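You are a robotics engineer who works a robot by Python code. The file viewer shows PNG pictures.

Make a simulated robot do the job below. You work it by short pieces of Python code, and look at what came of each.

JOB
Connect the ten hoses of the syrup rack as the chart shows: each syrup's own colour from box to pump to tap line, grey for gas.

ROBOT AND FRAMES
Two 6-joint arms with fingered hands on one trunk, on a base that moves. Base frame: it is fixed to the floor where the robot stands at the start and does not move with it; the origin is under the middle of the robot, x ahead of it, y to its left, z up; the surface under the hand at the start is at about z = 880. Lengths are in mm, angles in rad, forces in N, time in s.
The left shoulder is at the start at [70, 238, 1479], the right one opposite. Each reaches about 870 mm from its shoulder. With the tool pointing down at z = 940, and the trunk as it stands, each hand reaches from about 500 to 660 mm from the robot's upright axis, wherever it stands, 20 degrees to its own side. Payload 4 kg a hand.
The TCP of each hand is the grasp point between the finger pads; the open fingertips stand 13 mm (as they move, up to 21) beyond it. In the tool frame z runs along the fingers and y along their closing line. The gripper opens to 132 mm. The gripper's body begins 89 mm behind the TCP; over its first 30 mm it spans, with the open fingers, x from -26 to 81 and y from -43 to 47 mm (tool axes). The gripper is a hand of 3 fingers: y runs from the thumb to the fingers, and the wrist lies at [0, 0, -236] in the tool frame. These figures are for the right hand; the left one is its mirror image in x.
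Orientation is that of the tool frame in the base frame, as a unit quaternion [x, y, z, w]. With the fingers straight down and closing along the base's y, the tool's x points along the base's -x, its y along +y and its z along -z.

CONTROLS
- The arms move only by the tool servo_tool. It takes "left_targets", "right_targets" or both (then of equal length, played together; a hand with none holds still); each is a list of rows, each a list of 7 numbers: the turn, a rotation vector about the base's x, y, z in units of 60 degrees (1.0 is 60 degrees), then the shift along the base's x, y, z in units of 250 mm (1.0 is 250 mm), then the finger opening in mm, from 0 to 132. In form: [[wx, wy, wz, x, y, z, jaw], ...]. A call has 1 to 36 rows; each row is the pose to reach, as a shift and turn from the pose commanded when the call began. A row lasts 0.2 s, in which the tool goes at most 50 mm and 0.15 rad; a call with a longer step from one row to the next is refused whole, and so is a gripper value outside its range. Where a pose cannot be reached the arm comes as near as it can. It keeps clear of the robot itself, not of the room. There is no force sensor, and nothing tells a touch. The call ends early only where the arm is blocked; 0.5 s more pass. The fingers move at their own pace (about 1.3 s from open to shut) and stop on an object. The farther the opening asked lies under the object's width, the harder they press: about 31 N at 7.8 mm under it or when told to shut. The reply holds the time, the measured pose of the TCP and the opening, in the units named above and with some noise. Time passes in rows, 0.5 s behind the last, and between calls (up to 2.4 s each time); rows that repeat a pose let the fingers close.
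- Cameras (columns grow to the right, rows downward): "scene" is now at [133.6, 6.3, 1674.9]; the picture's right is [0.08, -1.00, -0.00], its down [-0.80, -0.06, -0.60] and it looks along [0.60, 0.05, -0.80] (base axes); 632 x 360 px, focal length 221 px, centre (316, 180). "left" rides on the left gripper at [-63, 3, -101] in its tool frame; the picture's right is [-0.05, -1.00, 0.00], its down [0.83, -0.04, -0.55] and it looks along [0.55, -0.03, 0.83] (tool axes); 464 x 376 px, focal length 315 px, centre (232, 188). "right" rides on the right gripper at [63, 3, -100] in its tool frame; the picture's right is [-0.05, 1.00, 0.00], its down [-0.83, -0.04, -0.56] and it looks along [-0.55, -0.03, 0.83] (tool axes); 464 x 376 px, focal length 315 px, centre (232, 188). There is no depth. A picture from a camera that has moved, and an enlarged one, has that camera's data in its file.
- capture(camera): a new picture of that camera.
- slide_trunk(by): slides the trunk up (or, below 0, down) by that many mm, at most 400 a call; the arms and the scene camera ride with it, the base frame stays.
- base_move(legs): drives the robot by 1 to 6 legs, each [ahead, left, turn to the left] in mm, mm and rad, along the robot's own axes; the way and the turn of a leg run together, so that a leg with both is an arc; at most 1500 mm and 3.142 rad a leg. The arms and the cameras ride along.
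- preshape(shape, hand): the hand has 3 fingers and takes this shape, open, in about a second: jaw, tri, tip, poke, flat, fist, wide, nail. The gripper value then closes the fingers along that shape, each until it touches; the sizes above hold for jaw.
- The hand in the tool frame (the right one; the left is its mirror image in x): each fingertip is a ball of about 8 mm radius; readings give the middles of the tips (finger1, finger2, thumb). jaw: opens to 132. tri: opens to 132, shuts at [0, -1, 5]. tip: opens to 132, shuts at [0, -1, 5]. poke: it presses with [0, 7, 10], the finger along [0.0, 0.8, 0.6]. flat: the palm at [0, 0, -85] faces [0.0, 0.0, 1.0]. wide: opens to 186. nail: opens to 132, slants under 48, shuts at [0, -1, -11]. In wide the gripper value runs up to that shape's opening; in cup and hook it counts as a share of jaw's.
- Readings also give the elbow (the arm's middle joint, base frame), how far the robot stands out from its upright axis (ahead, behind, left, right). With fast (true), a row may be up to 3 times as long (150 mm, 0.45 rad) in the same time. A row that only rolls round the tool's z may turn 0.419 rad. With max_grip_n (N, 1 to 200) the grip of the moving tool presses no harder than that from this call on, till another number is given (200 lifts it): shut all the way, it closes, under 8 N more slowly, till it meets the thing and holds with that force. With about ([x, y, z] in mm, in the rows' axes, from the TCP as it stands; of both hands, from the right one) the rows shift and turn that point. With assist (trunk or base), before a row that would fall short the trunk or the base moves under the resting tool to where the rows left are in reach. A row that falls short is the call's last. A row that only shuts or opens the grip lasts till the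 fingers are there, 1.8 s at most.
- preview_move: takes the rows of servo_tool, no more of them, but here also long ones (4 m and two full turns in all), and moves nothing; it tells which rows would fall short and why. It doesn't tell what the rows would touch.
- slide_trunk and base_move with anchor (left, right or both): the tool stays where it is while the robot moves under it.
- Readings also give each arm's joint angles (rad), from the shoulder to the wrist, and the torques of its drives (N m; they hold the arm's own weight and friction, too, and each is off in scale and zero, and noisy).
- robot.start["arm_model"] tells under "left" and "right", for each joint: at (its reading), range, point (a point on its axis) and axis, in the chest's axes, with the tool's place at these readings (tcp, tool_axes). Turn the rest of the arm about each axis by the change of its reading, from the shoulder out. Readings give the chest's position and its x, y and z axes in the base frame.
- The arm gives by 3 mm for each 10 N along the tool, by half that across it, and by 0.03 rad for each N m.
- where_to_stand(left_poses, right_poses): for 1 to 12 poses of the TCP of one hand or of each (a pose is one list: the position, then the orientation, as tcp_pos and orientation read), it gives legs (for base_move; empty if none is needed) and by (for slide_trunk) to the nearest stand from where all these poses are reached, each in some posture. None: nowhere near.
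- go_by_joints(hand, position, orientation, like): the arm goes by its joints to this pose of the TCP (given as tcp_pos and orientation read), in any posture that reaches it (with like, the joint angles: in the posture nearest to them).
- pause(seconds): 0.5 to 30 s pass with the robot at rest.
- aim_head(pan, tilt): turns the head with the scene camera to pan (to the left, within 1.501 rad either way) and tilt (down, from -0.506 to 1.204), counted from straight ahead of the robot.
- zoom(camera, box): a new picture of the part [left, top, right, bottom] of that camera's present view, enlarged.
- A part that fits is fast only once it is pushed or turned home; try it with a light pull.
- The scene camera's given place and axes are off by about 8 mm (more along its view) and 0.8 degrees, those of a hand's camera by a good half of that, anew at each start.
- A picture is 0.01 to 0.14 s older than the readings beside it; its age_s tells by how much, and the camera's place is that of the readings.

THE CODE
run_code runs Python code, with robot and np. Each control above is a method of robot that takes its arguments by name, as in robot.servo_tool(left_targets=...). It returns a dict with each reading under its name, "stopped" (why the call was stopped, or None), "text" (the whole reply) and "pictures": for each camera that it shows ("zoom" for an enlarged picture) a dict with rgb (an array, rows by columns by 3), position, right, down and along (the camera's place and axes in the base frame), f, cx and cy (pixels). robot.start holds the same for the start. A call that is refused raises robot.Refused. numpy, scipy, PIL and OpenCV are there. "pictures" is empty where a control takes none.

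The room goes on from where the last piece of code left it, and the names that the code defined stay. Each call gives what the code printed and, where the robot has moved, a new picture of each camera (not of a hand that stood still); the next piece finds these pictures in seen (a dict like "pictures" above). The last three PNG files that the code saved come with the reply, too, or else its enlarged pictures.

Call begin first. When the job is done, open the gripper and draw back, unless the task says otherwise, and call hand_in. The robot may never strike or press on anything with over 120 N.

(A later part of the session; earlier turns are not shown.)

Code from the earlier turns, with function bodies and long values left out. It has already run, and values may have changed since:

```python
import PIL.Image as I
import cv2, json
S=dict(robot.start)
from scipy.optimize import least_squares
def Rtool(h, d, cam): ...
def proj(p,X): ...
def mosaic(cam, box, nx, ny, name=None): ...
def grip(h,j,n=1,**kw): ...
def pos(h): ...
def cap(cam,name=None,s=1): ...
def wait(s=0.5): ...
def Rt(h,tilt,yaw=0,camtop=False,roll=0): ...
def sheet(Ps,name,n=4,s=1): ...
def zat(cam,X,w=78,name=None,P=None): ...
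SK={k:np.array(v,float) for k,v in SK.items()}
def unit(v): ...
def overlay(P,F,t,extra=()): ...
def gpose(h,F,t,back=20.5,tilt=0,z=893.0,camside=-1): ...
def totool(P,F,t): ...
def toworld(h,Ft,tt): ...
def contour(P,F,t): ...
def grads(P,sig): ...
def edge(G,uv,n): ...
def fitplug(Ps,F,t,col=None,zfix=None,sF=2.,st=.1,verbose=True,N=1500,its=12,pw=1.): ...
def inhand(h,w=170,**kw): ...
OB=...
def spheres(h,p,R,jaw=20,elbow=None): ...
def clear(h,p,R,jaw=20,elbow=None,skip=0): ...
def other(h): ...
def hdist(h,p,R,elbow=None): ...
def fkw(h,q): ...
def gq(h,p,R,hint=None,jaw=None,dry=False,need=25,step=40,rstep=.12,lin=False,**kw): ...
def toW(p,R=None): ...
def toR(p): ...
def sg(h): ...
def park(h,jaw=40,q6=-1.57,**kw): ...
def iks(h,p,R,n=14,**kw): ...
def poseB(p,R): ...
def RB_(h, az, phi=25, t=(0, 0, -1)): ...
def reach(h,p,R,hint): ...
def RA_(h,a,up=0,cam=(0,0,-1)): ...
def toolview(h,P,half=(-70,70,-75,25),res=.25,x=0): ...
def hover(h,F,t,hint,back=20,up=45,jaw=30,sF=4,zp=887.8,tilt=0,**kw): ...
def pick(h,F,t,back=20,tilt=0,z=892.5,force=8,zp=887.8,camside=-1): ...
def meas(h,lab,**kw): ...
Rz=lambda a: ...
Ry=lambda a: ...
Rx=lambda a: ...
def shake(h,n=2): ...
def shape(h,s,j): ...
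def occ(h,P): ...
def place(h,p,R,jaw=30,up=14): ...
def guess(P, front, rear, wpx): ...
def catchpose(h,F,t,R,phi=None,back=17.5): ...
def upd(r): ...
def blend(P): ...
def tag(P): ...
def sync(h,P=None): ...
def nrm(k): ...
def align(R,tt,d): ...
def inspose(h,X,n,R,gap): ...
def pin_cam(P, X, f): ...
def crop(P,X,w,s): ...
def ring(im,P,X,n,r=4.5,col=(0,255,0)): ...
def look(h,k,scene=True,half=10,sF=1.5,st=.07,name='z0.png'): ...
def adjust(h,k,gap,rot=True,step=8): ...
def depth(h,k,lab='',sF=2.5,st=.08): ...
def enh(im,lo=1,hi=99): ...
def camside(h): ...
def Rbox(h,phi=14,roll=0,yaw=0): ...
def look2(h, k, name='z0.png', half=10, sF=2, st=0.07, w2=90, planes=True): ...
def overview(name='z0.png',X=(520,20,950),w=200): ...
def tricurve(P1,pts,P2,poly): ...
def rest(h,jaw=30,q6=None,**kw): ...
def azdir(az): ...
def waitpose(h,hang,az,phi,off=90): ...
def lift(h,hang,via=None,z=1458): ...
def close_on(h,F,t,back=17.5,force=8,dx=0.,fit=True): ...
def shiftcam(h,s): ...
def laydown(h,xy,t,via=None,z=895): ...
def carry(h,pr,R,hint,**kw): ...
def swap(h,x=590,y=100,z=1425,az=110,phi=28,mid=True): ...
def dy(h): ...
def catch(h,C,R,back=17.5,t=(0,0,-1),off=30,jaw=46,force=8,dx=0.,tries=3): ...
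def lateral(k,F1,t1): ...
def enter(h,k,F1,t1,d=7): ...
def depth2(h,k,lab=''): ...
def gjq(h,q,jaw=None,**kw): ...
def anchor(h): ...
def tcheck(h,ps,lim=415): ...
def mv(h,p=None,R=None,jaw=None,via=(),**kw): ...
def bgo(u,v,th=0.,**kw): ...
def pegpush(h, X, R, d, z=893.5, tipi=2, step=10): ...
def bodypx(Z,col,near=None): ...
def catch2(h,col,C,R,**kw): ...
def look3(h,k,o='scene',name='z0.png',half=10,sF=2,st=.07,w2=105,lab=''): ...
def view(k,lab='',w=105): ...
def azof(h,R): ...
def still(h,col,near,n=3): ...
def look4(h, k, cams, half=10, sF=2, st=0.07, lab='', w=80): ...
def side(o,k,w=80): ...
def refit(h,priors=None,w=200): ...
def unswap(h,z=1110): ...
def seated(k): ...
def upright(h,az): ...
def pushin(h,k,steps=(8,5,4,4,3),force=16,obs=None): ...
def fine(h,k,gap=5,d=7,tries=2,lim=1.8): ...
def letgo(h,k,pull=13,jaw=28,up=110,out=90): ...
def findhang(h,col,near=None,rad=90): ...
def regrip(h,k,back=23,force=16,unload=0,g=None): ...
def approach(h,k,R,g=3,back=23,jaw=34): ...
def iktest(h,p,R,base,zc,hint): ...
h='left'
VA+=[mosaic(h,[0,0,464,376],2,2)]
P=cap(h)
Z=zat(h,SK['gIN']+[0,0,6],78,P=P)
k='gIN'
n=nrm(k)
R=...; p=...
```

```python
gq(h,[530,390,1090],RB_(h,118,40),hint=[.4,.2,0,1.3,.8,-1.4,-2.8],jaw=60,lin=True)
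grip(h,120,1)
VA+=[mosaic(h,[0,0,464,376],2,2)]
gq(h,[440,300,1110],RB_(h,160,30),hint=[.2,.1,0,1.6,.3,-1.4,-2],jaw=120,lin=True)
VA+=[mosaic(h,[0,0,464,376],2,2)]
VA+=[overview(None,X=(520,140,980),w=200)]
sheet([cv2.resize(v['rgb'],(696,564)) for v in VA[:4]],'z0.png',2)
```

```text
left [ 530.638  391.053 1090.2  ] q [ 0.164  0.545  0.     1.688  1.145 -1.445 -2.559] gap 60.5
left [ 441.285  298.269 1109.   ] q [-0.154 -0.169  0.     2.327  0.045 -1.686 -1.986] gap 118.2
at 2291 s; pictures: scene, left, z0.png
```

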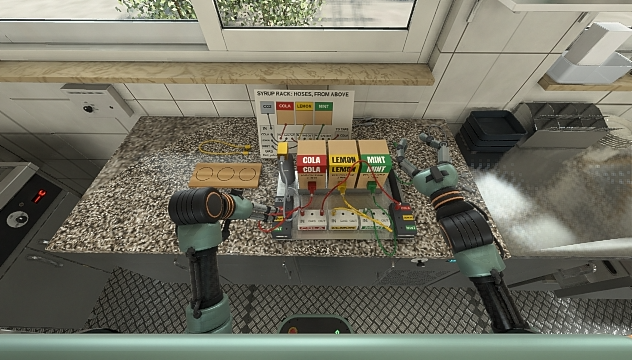

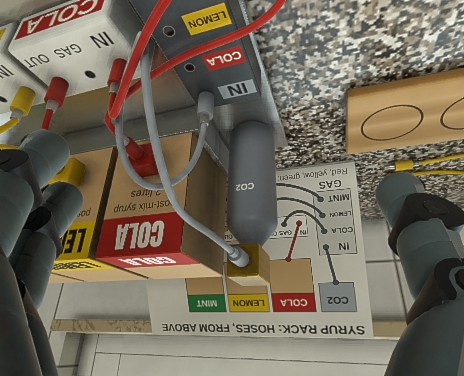

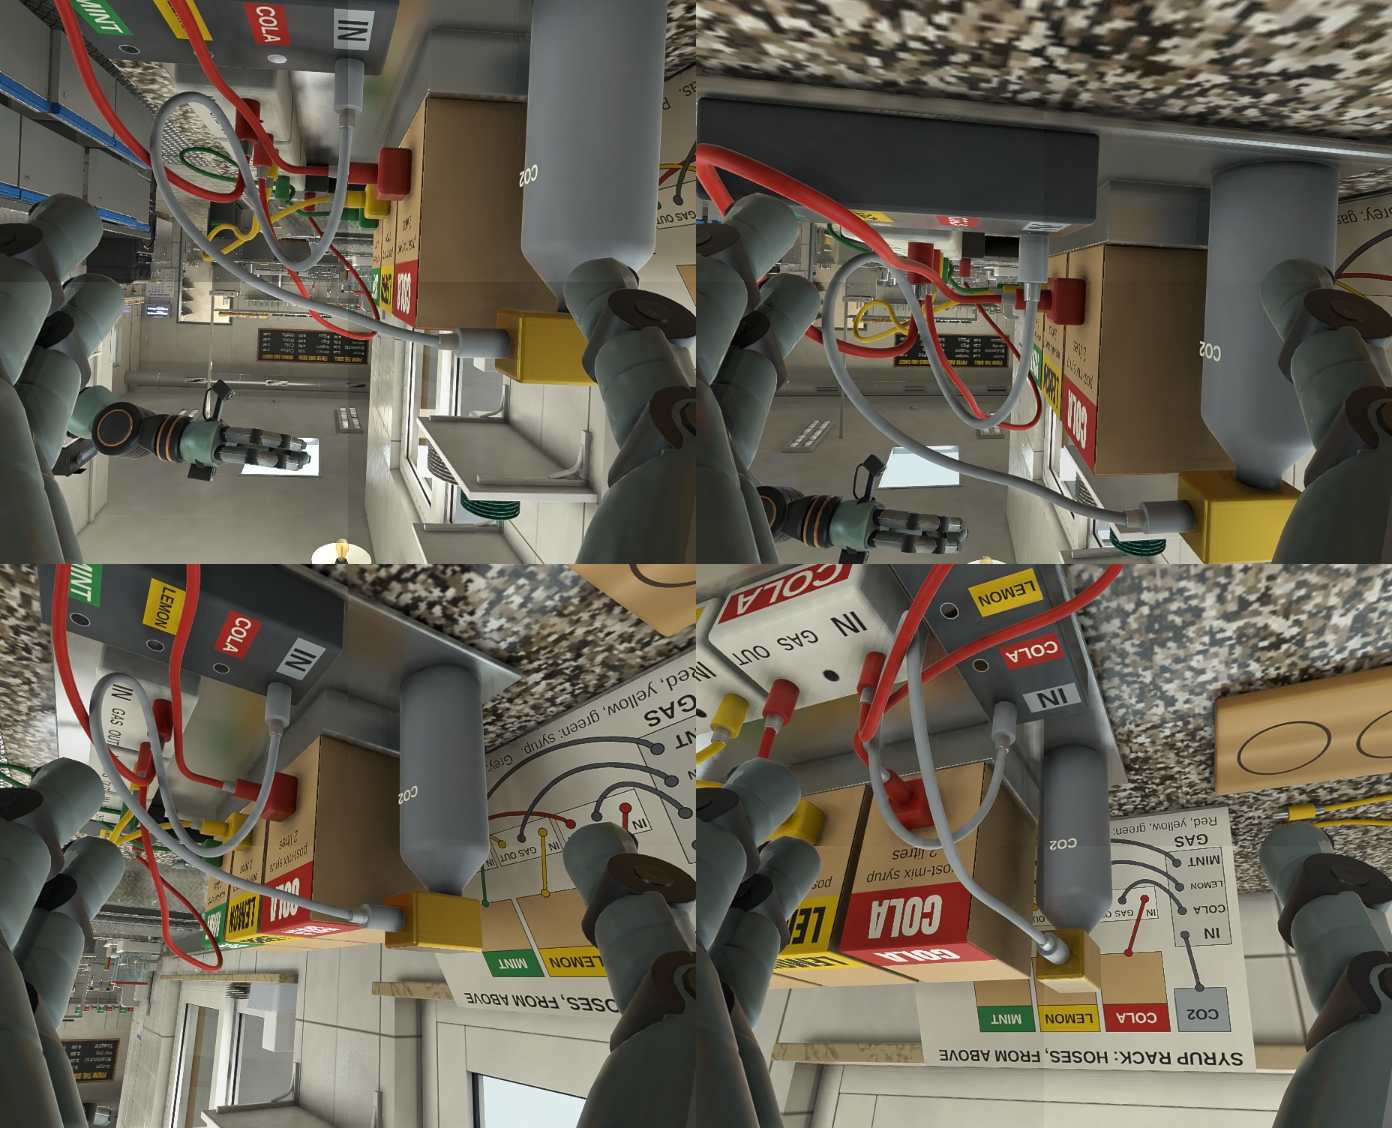

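```python
def resamp(poly,n):
    poly=np.array(poly,float); s=np.r_[0,np.cumsum(np.linalg.norm(np.diff(poly,axis=0),axis=1))]; ss=np.linspace(0,s[-1],n)
    return np.stack([np.interp(ss,s,poly[:,i]) for i in range(poly.shape[1])],1)
def d2poly(Q,poly):
    a=poly[:-1][None]; b=poly[1:][None]; q=Q[:,None]; t=np.clip(((q-a)*(b-a)).sum(-1)/(((b-a)**2).sum(-1)+1e-9),0,1)
    return np.linalg.norm(q-a-t[...,None]*(b-a),axis=-1).min(1)
def hosefit(views,init,L=None,N=28):
    X0=resamp(init,N); A,B=X0[0].copy(),X0[-1].copy()
    vs=[(P,resamp(p,40)) for P,p in views]
    def f(x):
        X=np.vstack([A,x.reshape(-1,3),B]); r=[]
        for P,p in vs:
            U=proj(P,X); k=np.linalg.norm(X.mean(0)-P['position'])/P['f']; r.append(d2poly(p,U)*k)
        sl=np.linalg.norm(np.diff(X,axis=0),axis=1); r.append((sl-(sl.mean() if L is None else L/(N-1)))*1.0); r.append((X[2:]-2*X[1:-1]+X[:-2]).ravel()*.25)
        return np.concatenate(r)
    s=least_squares(f,X0[1:-1].ravel(),max_nfev=60); X=np.vstack([A,s.x.reshape(-1,3),B])
    print('len',np.linalg.norm(np.diff(X,axis=0),axis=1).sum().round(),'rms',np.sqrt((s.fun[:40*len(vs)]**2).mean()).round(1)); return X
def drawh(P,Xs):
    im=np.ascontiguousarray(P['rgb']).copy()
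    for X in Xs:
        for u,v in proj(P,X):
            if abs(u)<5000 and abs(v)<5000: cv2.circle(im,(int(u),int(v)),3,(0,255,255),-1)
    return im
def pl(i,pts): return (VA[i],(np.array(pts,float)-[696*(i%2),564*(i//2)])*VA[i]['rgb'].shape[1]/696)
HO={}
HO['co2']=hosefit([pl(0,[(346,125),(343,190),(332,240),(310,263),(285,258),(258,215),(235,150),(215,108),(190,96),(165,112),(156,150),(170,205),(215,262),(280,295),(360,327),(440,341)]),
 pl(3,[(1002,745),(990,800),(960,835),(930,843),(895,825),(876,780),(878,735),(890,670),(903,618),(912,640),(916,700),(920,780),(945,860),(990,910),(1040,940)]),
 pl(2,[(275,740),(268,790),(245,835),(208,853),(180,835),(160,770),(145,710),(125,680),(105,682),(96,720),(110,780),(150,840),(220,885),(290,905),(352,915)])],
 [(567,226,965),(560,215,1020),(530,190,1025),(500,180,980),(475,200,950),(450,215,975),(465,225,1020),(540,235,1060),(621,239,1079)])
HO['rC']=hosefit([pl(0,[(330,172),(300,168),(265,130),(215,75),(178,0)]),pl(0,[(50,0),(85,80),(145,160),(200,197),(235,195),(244,165)]),
 pl(2,[(232,787),(200,778),(180,750),(177,670),(190,600),(192,564)]),pl(2,[(62,564),(60,620),(75,690),(110,760),(140,782),(152,750)]),
 pl(3,[(893,705),(930,675),(1000,643),(1070,612),(1120,564)]),pl(3,[(940,564),(905,620),(880,690),(865,735)])],
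 [(557,132,968),(525,145,965),(505,220,945),(490,290,925),(445,305,920),(430,260,945),(450,200,990),(490,170,1000),(502,169,970)],L=455)
HO['rT']=hosefit([pl(0,[(270,185),(280,240),(300,300),(340,333),(372,330),(372,300),(350,265)]),pl(2,[(145,790),(145,850),(160,910),(195,960),(218,965),(212,935),(160,870)])],
 [(502,96.5,970),(510,90,1020),(560,40,1085),(590,-50,1125),(570,-120,1050),(535,-180,985),(530,-187,965)],L=455)
for k_,X in HO.items(): print(k_,np.round(X[::2]).astype(int).tolist())
sheet([cv2.resize(drawh(v,HO.values()),(696,564)) for v in VA[:4]],'z0.png',2); I.fromarray(drawh(VA[4],HO.values())).save('z1.png')
```

```text
len 479.0 rms 0.9
len 465.0 rms 1.2
len 598.0 rms 3.5
co2 [[567, 226, 965], [566, 221, 1001], [557, 206, 1032], [533, 184, 1038], [513, 176, 1010], [500, 183, 978], [485, 196, 949], [464, 216, 959], [465, 227, 992], [480, 225, 1025], [505, 220, 1049], [537, 216, 1063], [571, 222, 1073], [604, 233, 1078]]
rC [[557, 132, 968], [526, 148, 963], [508, 172, 946], [507, 204, 952], [500, 239, 951], [497, 273, 947], [491, 306, 939], [466, 320, 938], [444, 296, 942], [442, 266, 958], [448, 237, 973], [464, 215, 992], [484, 198, 1003], [497, 173, 986]]
rT [[502, 96, 970], [512, 77, 1003], [525, 93, 1037], [541, 120, 1066], [570, 104, 1090], [585, 63, 1096], [598, 21, 1102], [605, -23, 1104], [613, -68, 1103], [614, -113, 1096], [617, -152, 1079], [597, -184, 1055], [566, -191, 1023], [547, -187, 981]]
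at 2291 s; pictures: z0.png, z1.png
```

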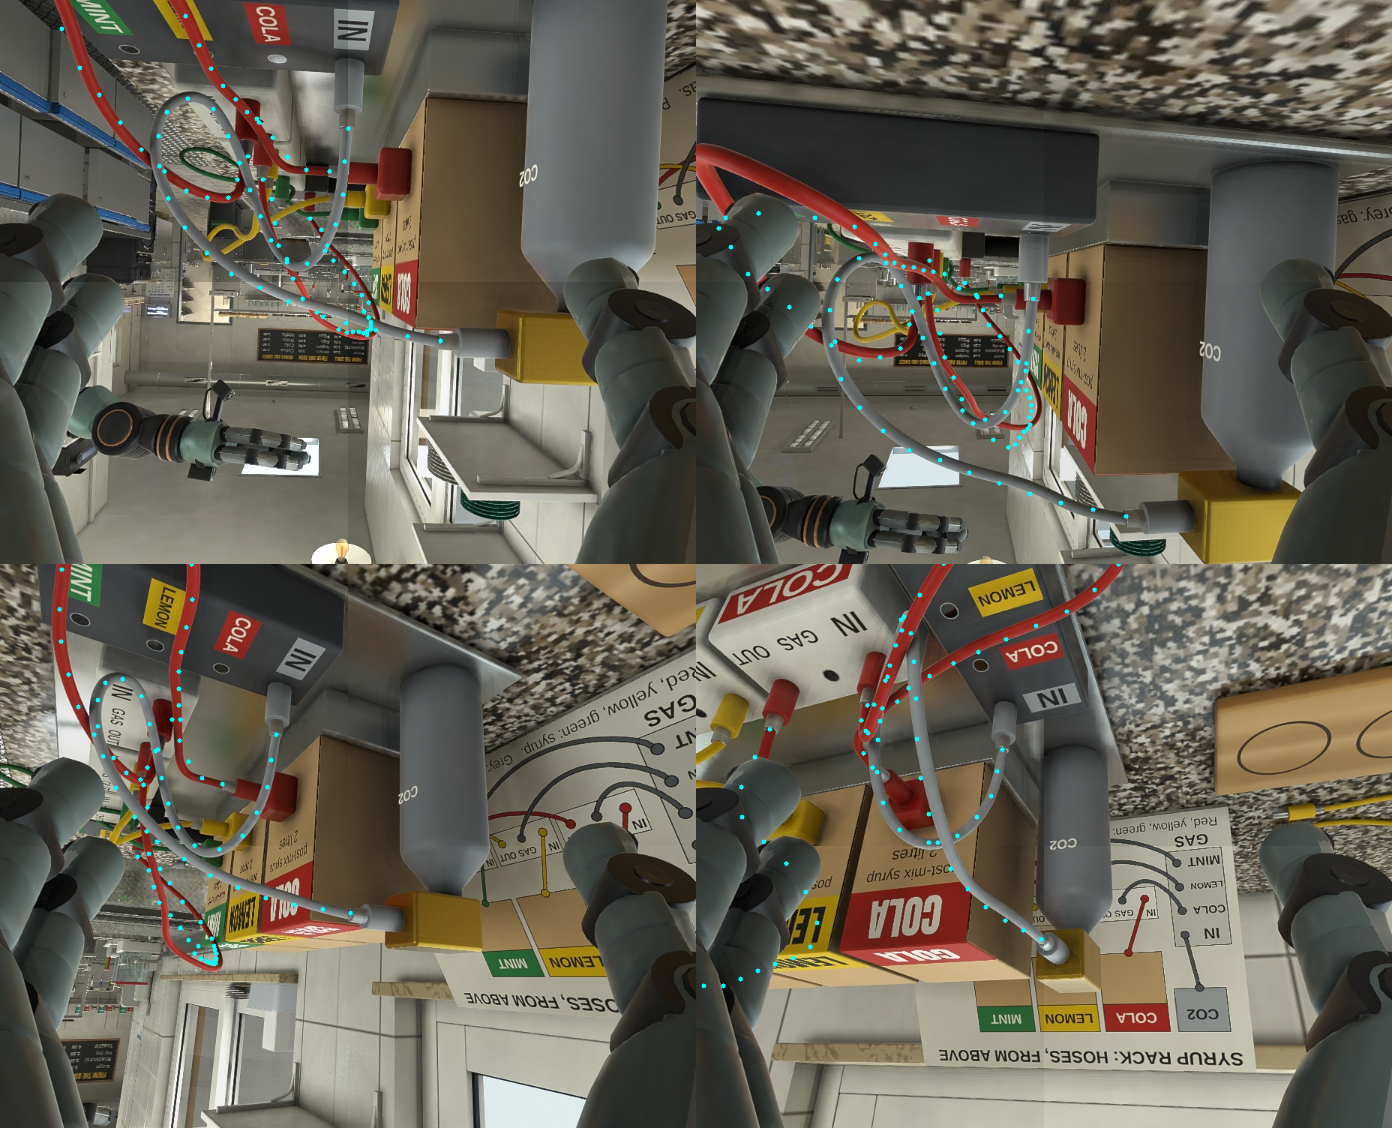

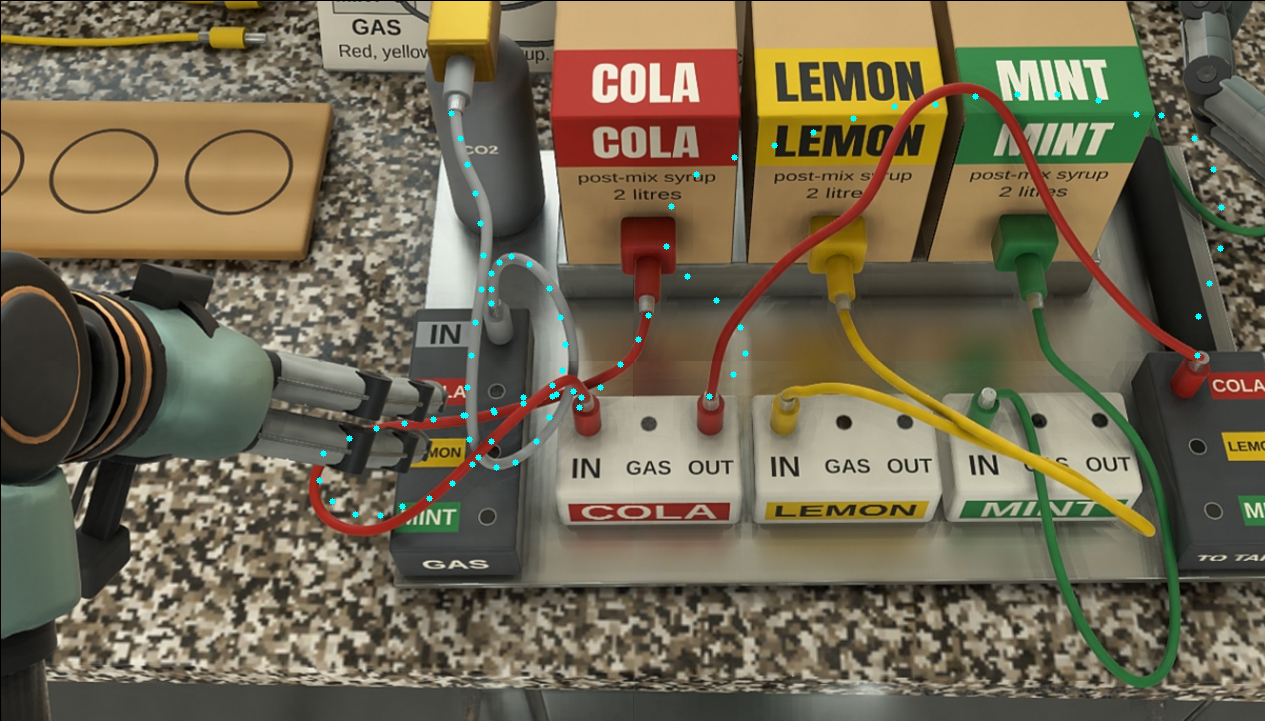

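```python
HO['rT']=hosefit([pl(0,[(270,185),(280,240),(300,300),(340,333),(372,330),(372,300),(350,265)]),pl(2,[(145,790),(145,850),(160,910),(195,960),(218,965),(212,935),(160,870)]),
 (VA[4],[(711,392),(720,335),(760,275),(820,235),(865,200),(900,130),(930,98),(962,88),(1000,105),(1035,165),(1070,235),(1130,305),(1195,355)])],
 [(502,96.5,970),(510,90,1020),(560,40,1085),(590,-50,1125),(570,-120,1050),(535,-180,985),(530,-187,965)])
print(np.round(HO['rT'][::2]).astype(int).tolist())
def hclear(h,p,R,jaw=20,skip=()):
    C,r=spheres(h,np.array(p,float),R,jaw); out={}
    for k_,X in HO.items():
        if k_ in skip: continue
        Y=resamp(X,120); d=np.linalg.norm(C[:,None]-Y[None],axis=-1)-r[:,None]-3.3; i,j=np.unravel_index(d.argmin(),d.shape)
        if d.min()<25: out[k_]=(round(float(d.min())),int(i),np.round(Y[j]).astype(int).tolist())
    return out
k='gIN'; n=nrm(k)
for az in (108,115,125):
  for ph in (32,40):
    R=RB_(h,az,ph); p=SK[k]+n*21.5-R.apply([0,2.5,4.5]); print(az,ph,reach(h,p,R,[.3,.3,0,1.2,1,-1.4,-2.7]),clear(h,p,R,30),hclear(h,p,R,30))
```

```text
len 492.0 rms 2.2
[[502, 96, 970], [511, 89, 1002], [523, 81, 1033], [528, 71, 1053], [541, 45, 1073], [559, 17, 1086], [585, -1, 1104], [611, -26, 1105], [615, -60, 1091], [607, -80, 1061], [588, -99, 1034], [565, -119, 1014], [545, -143, 997], [538, -171, 972]]
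108 32 ('OK', array([ 0.38 , -0.029,  0.   ,  1.155,  0.511, -1.37 , -2.878])) (6.5, 'gas', 0) {'co2': (13, 1, [567, 226, 965]), 'rC': (14, 2, [502, 226, 951])}
108 40 ('OK', array([ 0.36 ,  0.024,  0.   ,  1.122,  0.712, -1.308, -2.961])) (5.2, 'gas', 0) {'co2': (12, 1, [567, 226, 965]), 'rC': (10, 4, [500, 242, 951])}
115 32 ('OK', array([ 0.327, -0.043,  0.   ,  1.231,  0.474, -1.327, -2.756])) (6.5, 'gas', 0) {'co2': (13, 1, [567, 226, 965]), 'rC': (12, 2, [503, 223, 951])}
115 40 ('OK', array([ 0.295,  0.011,  0.   ,  1.215,  0.674, -1.249, -2.838])) (5.2, 'gas', 0) {'co2': (12, 1, [567, 226, 965]), 'rC': (9, 4, [500, 238, 951])}
125 32 ('OK', array([ 0.26 , -0.071,  0.   ,  1.322,  0.398, -1.265, -2.581])) (6.5, 'gas', 0) {'co2': (11, 7, [502, 221, 1046]), 'rC': (11, 2, [505, 215, 952])}
125 40 ('OK', array([ 0.213, -0.019,  0.   ,  1.326,  0.59 , -1.163, -2.662])) (5.2, 'gas', 0) {'co2': (12, 1, [567, 226, 965]), 'rC': (9, 4, [502, 226, 951])}
at 2291 s; pictures: scene
```

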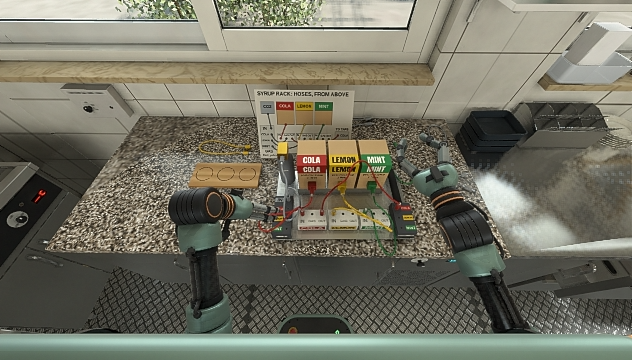

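```python
R=RB_(h,112,32)
mv(h,[520,335,1050],R,jaw=34,step=30,via=[([480,340,1100],None,None)],quiet=True)
approach(h,k,R,g=.6,back=21.5)
P=sync(h); F=SK[k]+n*.6; Z=occ(h,zat(h,F+12*n,200,P=P)); F1,t1=fitplug([Z],F,-n,sF=np.array([1.5,1.5,1.]),st=.03)
m=F1+21.5*n-R.apply([0,2.5,4.5])-pos(h); print(m)
sheet([overlay(Z,F1,t1)],'z0.png',1)
```

```text
plug F [566.756 225.882 930.407] t [ 0.007 -0.026 -1.   ] score 28.7
[-1.503 -0.212 -1.43 ]
at 2297 s; pictures: scene, left, z0.png
```

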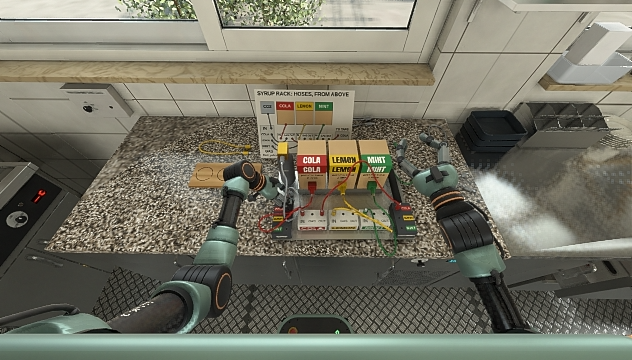

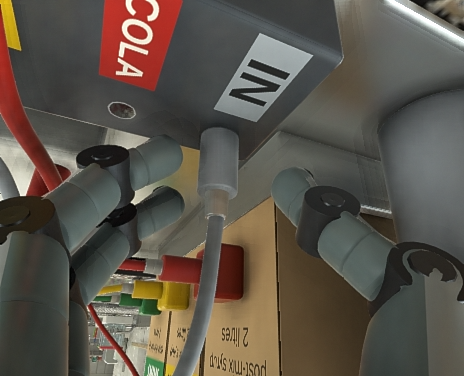

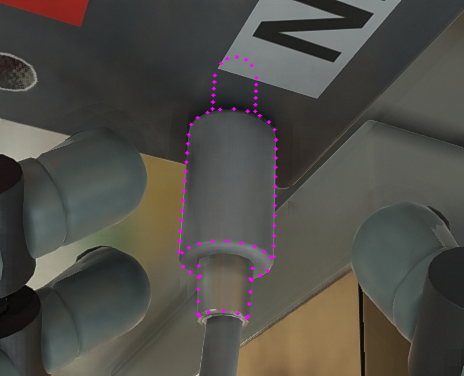

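```python
mv(h,pos(h)+m,R,step=4,jaw=24,quiet=True)
grip(h,0,3,max_grip_n=16); print(dy(h),S[h+'_finger_gap'])
ims=pushin(h,k,steps=(2,2,2),force=16)
mv(h,pos(h)+n*3,step=4,quiet=True); grip(h,34,2,max_grip_n=10)
mv(h,pos(h)+70*azdir(112)+[0,0,50],via=[(pos(h)+15*azdir(112)+[0,0,8],None,None)],step=15,quiet=True)
seated('gIN')
sheet(ims,'z0.png',3)
```

```text
0.9000000000000004 7.7
cmd 2 moved 0.8 dtau [-0.8  0.8 -1.4] dy 0.9 8.6
cmd 4 moved 1.1 dtau [-2.1  1.1 -2.6] dy 0.9 8.6
cmd 6 moved 0.7 dtau [-3.3  1.6 -3.4] dy 0.9 8.7
at 2306 s; pictures: scene, left, z0.png
```

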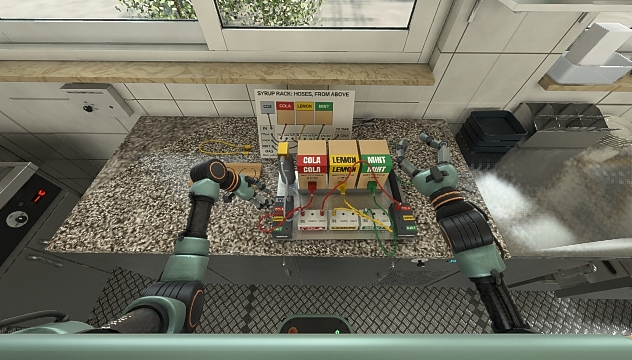

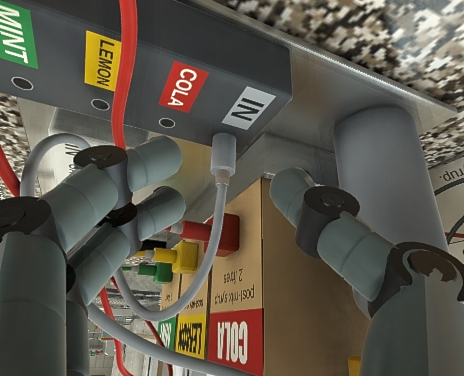

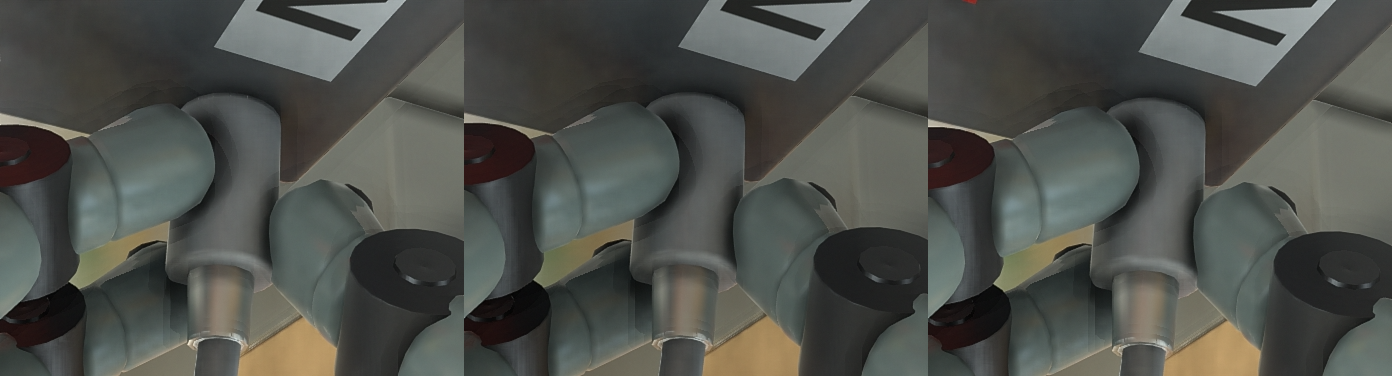

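```python
X=np.array([500,221,1045.]); R=Rt(h,38,0,False)
p=X+R.apply([0,0,17]); print(reach(h,p,R,[.3,0,0,1.5,0,-1.2,-1.5]),clear(h,p,R,30),hclear(h,p,R,30))
pre=X-R.apply([0,0,45])
mv(h,[500,340,1090],step=25,quiet=True)
gq(h,pre+[0,30,25],R,hint=[.3,0,0,1.5,0,-1.2,-1.5],jaw=34,lin=True,need=10)
mv(h,pre,R)
overview('z0.png',X=(520,200,980),w=160); None
```

```text
('noik', array([-0.129, -0.401,  0.   ,  1.9  , -0.19 , -1.12 , -1.769])) (47.6, 'f_Cin', 0) {'co2': (6, 1, [529, 182, 1034]), 'rC': (14, 0, [487, 193, 1002])}
Traceback (most recent call last):
  File "code280", line 5, in <module>
    gq(h,pre+[0,30,25],R,hint=[.3,0,0,1.5,0,-1.2,-1.5],jaw=34,lin=True,need=10)
    ~~^^^^^^^^^^^^^^^^^^^^^^^^^^^^^^^^^^^^^^^^^^^^^^^^^^^^^^^^^^^^^^^^^^^^^^^^^
  File "code31", line 35, in gq
    if e>1: raise Short('no ik %s %.1f'%(q1,e))
            ^^^^^^^^^^^^^^^^^^^^^^^^^^^^^^^^^^^
Short: no ik [-0.182 -0.401  0.     2.218 -0.145 -1.389 -1.839] 35.4
at 2308 s; pictures: scene, left
```

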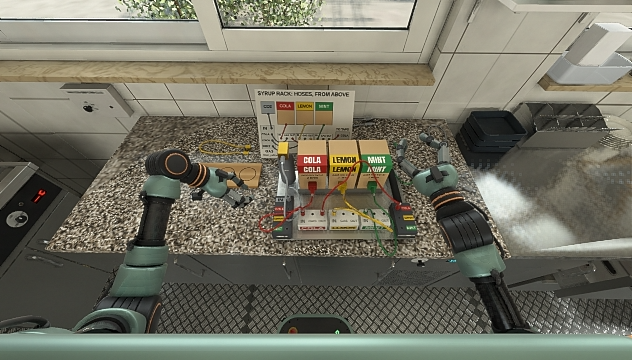

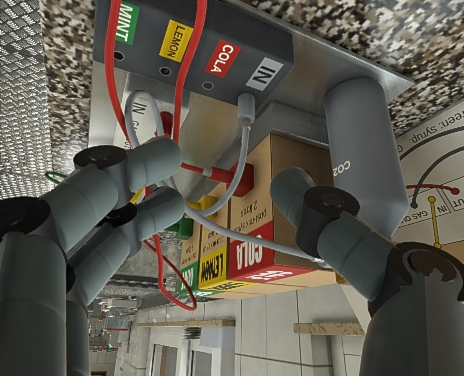

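```python
bgo(-40,10,anchor='left')
gq(h,pre+[0,30,25],R,hint=[.3,0,0,1.5,0,-1.2,-1.5],jaw=34,lin=True,need=10)
mv(h,pre,R)
overview('z0.png',X=(520,200,980),w=160); None
```

```text
base [-38.931  11.551   0.   ] 
left [ 471.689  250.729 1107.2  ] q [-0.08   0.026  0.     2.18   0.016 -1.433 -1.557] gap 35.3
left [ 473.831  219.757 1080.2  ] q [-0.103 -0.127  0.     2.112 -0.094 -1.349 -1.635] gap 35.2
at 2315 s; pictures: scene, right, left, z0.png
```

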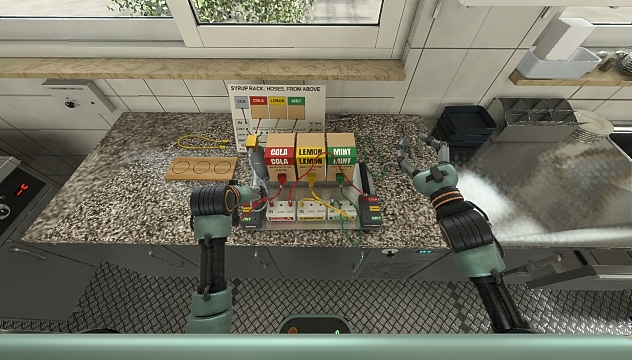

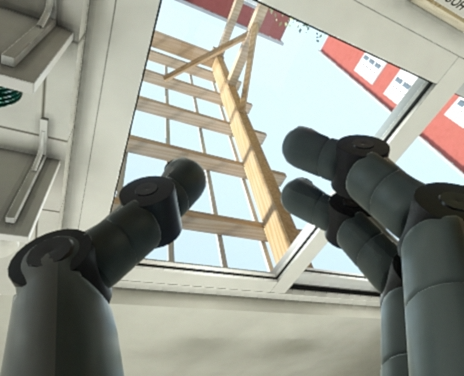

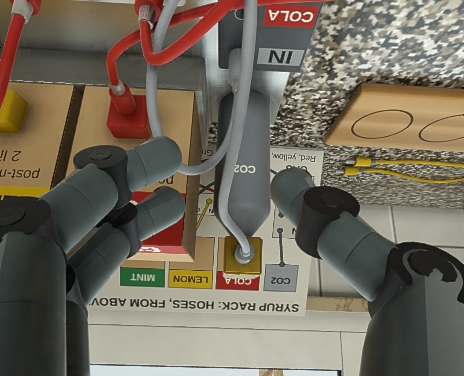

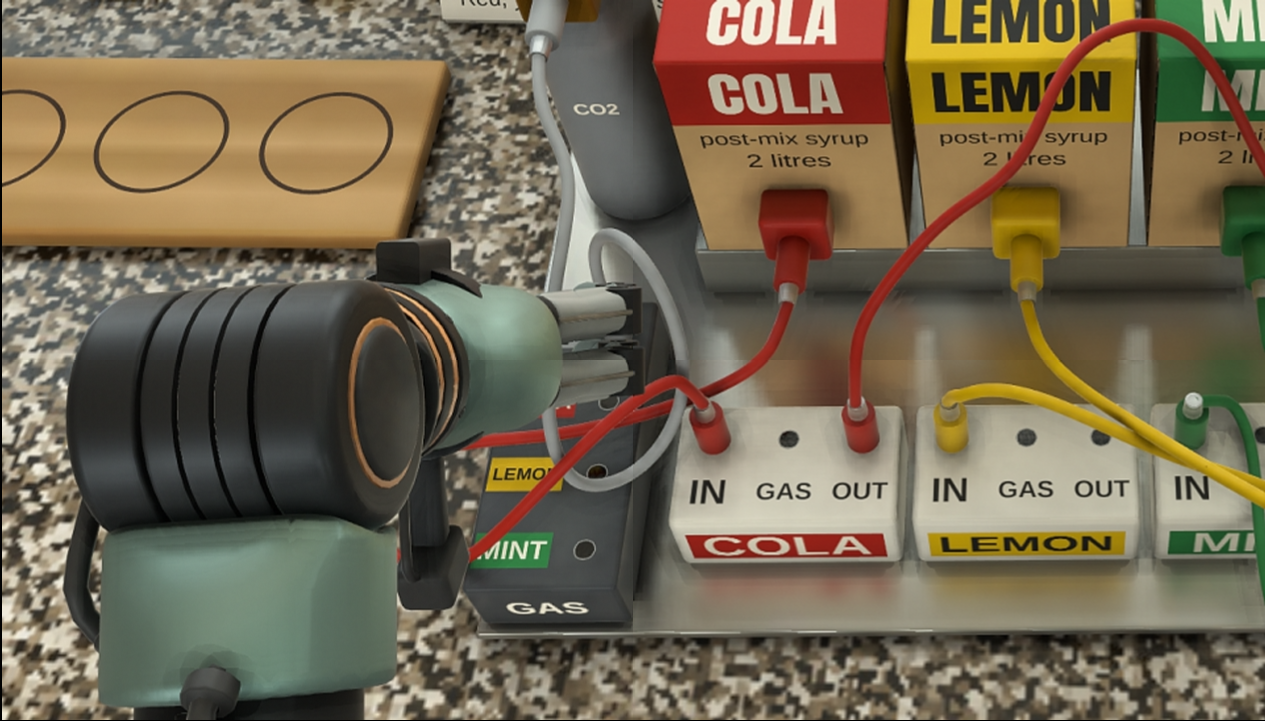

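```python
mv(h,p+[0,2,0],R,step=12,quiet=True); a=cap(h)['rgb']
grip(h,0,2,max_grip_n=4); b=cap(h)['rgb']; print(S[h+'_finger_gap'])
mv(h,[505,275,1065],step=15,via=[(pos(h)+[0,15,20],None,None)],quiet=True); c=cap(h)['rgb']
sheet([a,b,c],'z1.png',3)
overview('z0.png',X=(520,220,980),w=160); None
```

```text
0.0
at 2321 s; pictures: scene, left, z1.png, z0.png
```

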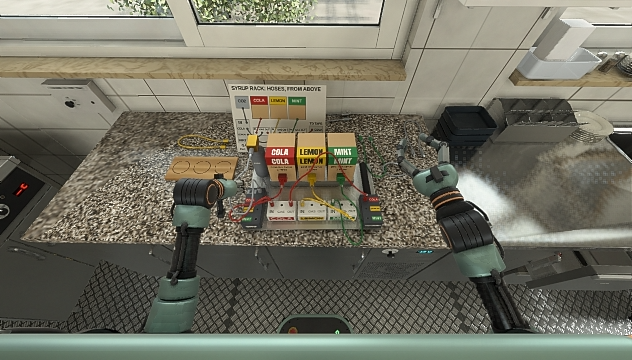

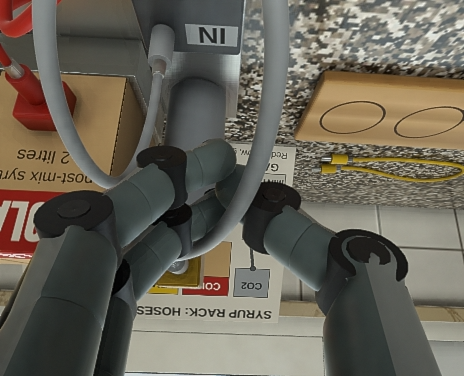

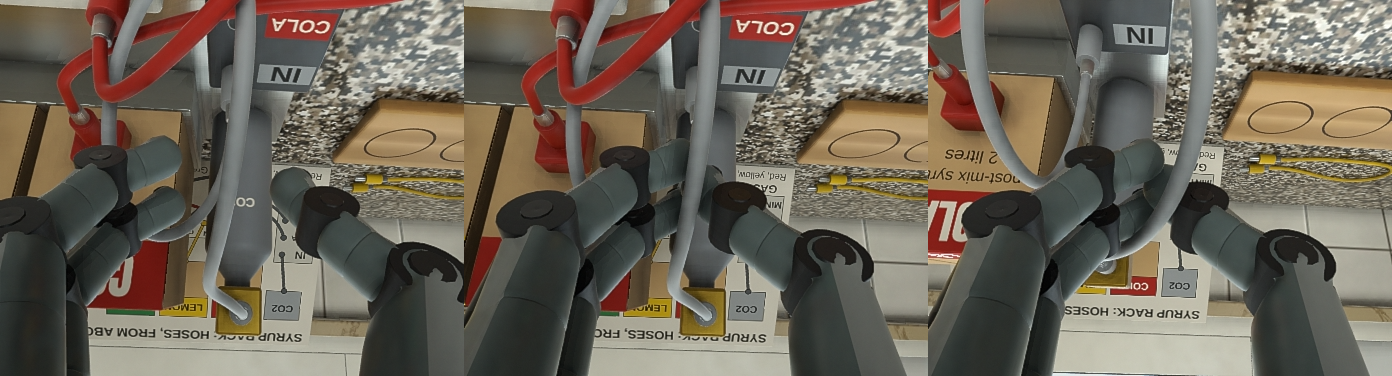

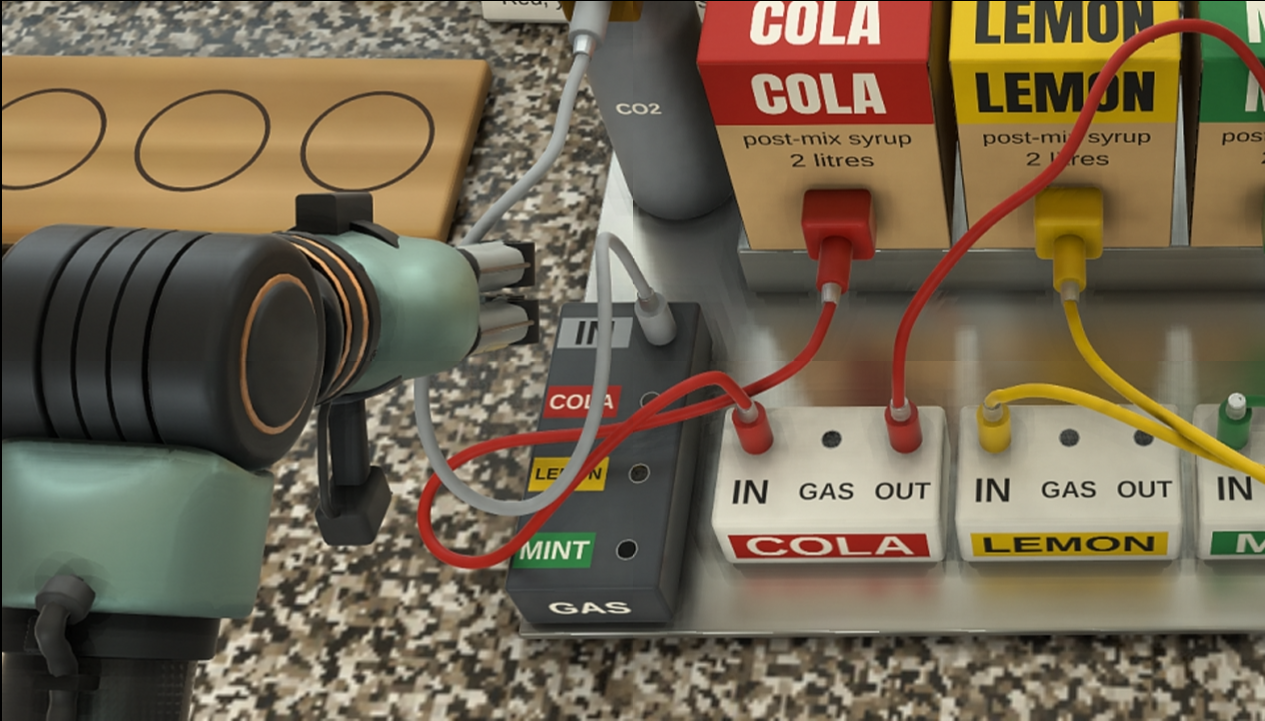

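```python
mv(h,[525,345,1040],Rt(h,38,-20),step=15,quiet=True); a=overview(None,X=(540,280,980),w=170)['rgb']; a2=cap(h)['rgb']
mv(h,[575,375,1000],Rt(h,38,-35),step=15,quiet=True); b=overview(None,X=(540,280,980),w=170)['rgb']
sheet([cv2.resize(a,(660,376)),cv2.resize(b,(660,376))],'z0.png',2); print(S[h+'_joint torques'])
```

```text
[11.82, 8.29, 0.13, 5.23, 0.25, 0.41, 0.01]
at 2333 s; pictures: scene, left, z0.png
```

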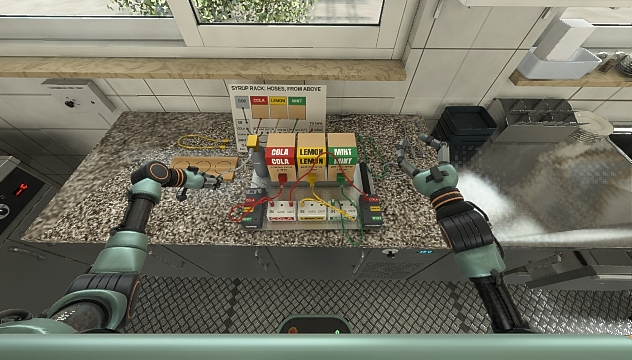

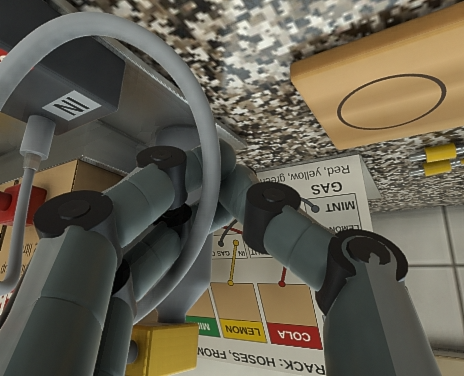

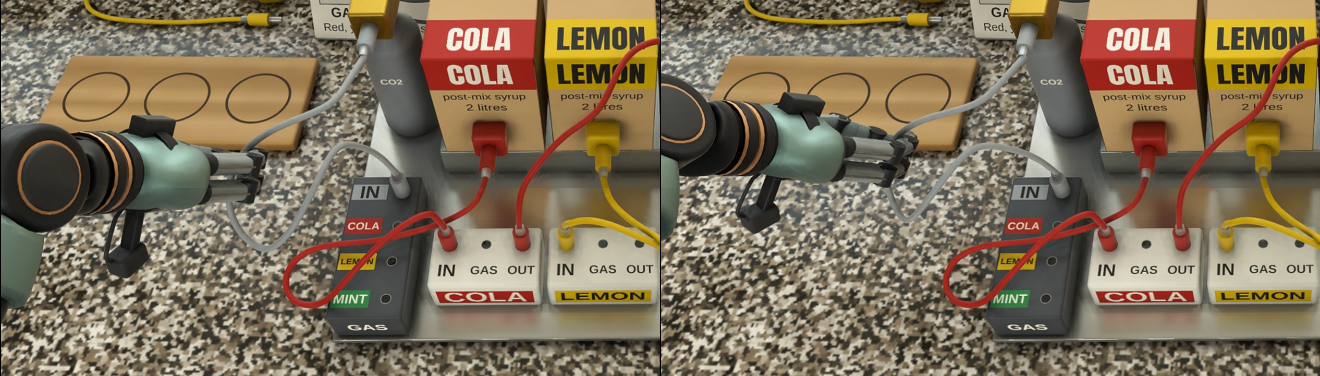

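```python
R=Rt(h,38,-35)
mv(h,[635,385,970],R,step=15,quiet=True); a=overview(None,X=(540,280,980),w=170)['rgb']; wait(2)
grip(h,70,1); b=cap(h)['rgb']
mv(h,pos(h)-R.apply([0,0,90]),step=15,quiet=True); wait(1); c=overview(None,X=(540,280,980),w=170)['rgb']
sheet([cv2.resize(a,(660,376)),cv2.resize(c,(660,376))],'z0.png',2)
```

```text
at 2347 s; pictures: scene, left, z0.png
```

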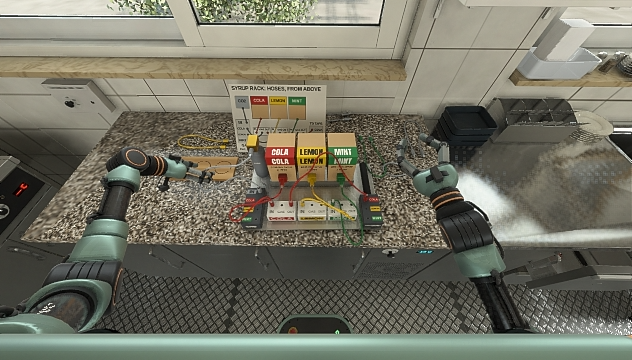

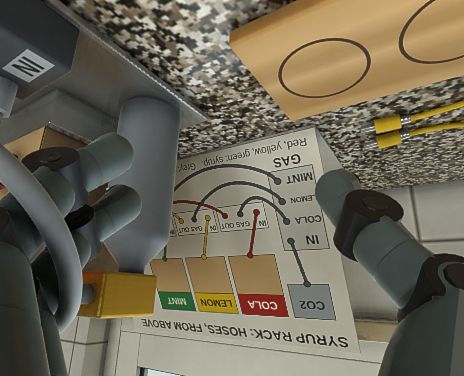

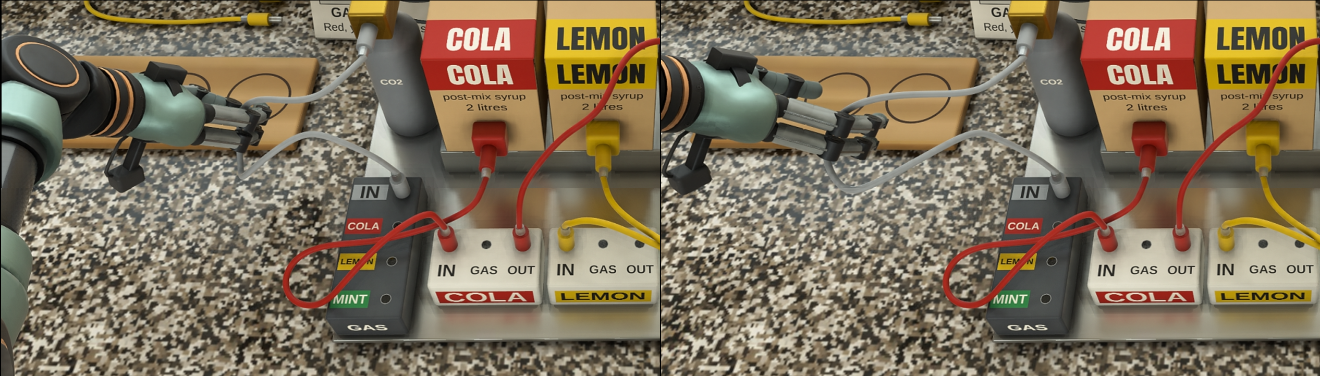

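```python
mv(h,[610,385,1005],Rt(h,25,-35),step=15,quiet=True); a=overview(None,X=(560,300,980),w=170)['rgb']; a2=cap(h)['rgb']
mv(h,[600,365,1010],Rt(h,15,-35),jaw=80,step=15,quiet=True); c=overview(None,X=(560,300,980),w=170)['rgb']
sheet([cv2.resize(a,(660,376)),cv2.resize(c,(660,376))],'z0.png',2)
```

```text
at 2350 s; pictures: scene, left, z0.png
```

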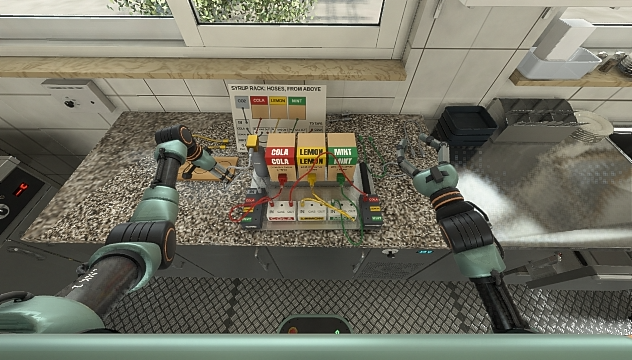

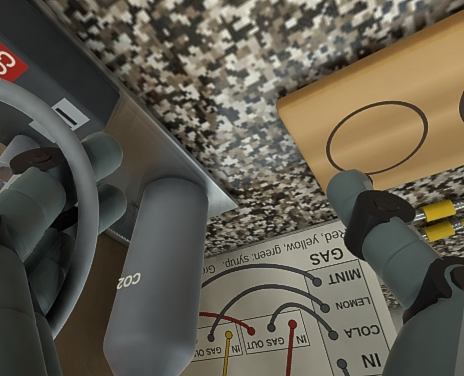

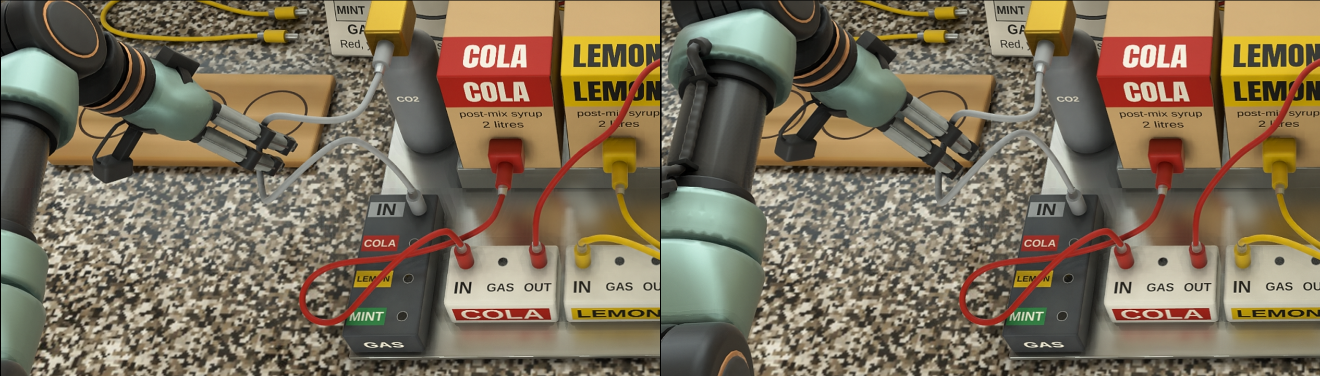

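```python
R=Rtool(h,(-.05,-.68,-.73),(-1,.1,0)); print(R.as_matrix())
p=np.array([590,385,975.]); print(clear(h,p,R,120))
mv(h,p,R,jaw=120,step=15,quiet=True); a=overview(None,X=(560,300,980),w=170)['rgb']; a2=cap(h)['rgb']
mv(h,p-R.apply([0,0,25])+[0,0,15],R,step=12,quiet=True); c=overview(None,X=(560,300,980),w=170)['rgb']
sheet([cv2.resize(a,(660,376)),cv2.resize(c,(660,376))],'z0.png',2)
```

```text
[[ 0.996 -0.073 -0.05 ]
 [-0.087 -0.727 -0.681]
 [ 0.013  0.682 -0.731]]
(37.7, 'counter', 8)
Traceback (most recent call last):
  File "code286", line 3, in <module>
    mv(h,p,R,jaw=120,step=15,quiet=True); a=overview(None,X=(560,300,980),w=170)['rgb']; a2=cap(h)['rgb']
    ~~^^^^^^^^^^^^^^^^^^^^^^^^^^^^^^^^^^
  File "code125", line 14, in mv
    tcheck(h,[np.array(w[0],float) for w in list(via)+[(p,)] if w[0] is not None]+[pos(h)]); return _mv0(h,p,R,jaw,via=via,**kw)
                                                                                                    ~~~~^^^^^^^^^^^^^^^^^^^^^^^^
  File "code19", line 38, in mv
    if 'every row is in reach' not in t: raise Short(t.split('\n')[0])
                                         ^^^^^^^^^^^^^^^^^^^^^^^^^^^^^
Short: left hand would fall short: row 4, 5, 6, 7 (row 4: the arm is stretched; short by 8.0 mm and 0.175 rad; no clear posture reaches the last pose from here; it does with the base 100.0 mm ahead and 0.0 to the left and the trunk moved by -150.0; with assist the robot looks for a place from which the rows are in reach)
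at 2350 s; pictures: scene
```

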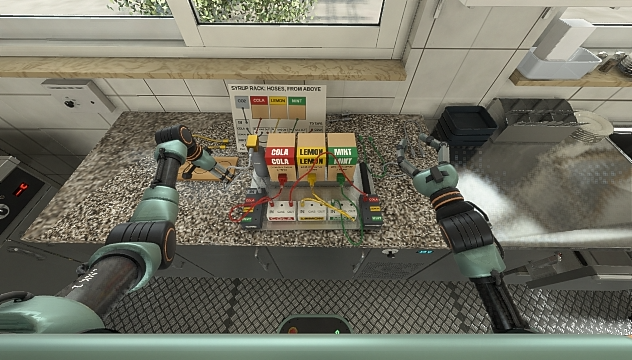

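```python
bgo(50,150,anchor='left')
mv(h,p,R,jaw=120,step=15,quiet=True); a=overview(None,X=(560,300,980),w=170)['rgb']; a2=cap(h)['rgb']
mv(h,p-R.apply([0,0,25])+[0,0,15],R,step=12,quiet=True); c=overview(None,X=(560,300,980),w=170)['rgb']
sheet([cv2.resize(a,(660,376)),cv2.resize(c,(660,376))],'z0.png',2)
```

```text
base [ 53.111 149.71   -0.003]
at 2357 s; pictures: scene, right, left, z0.png
```

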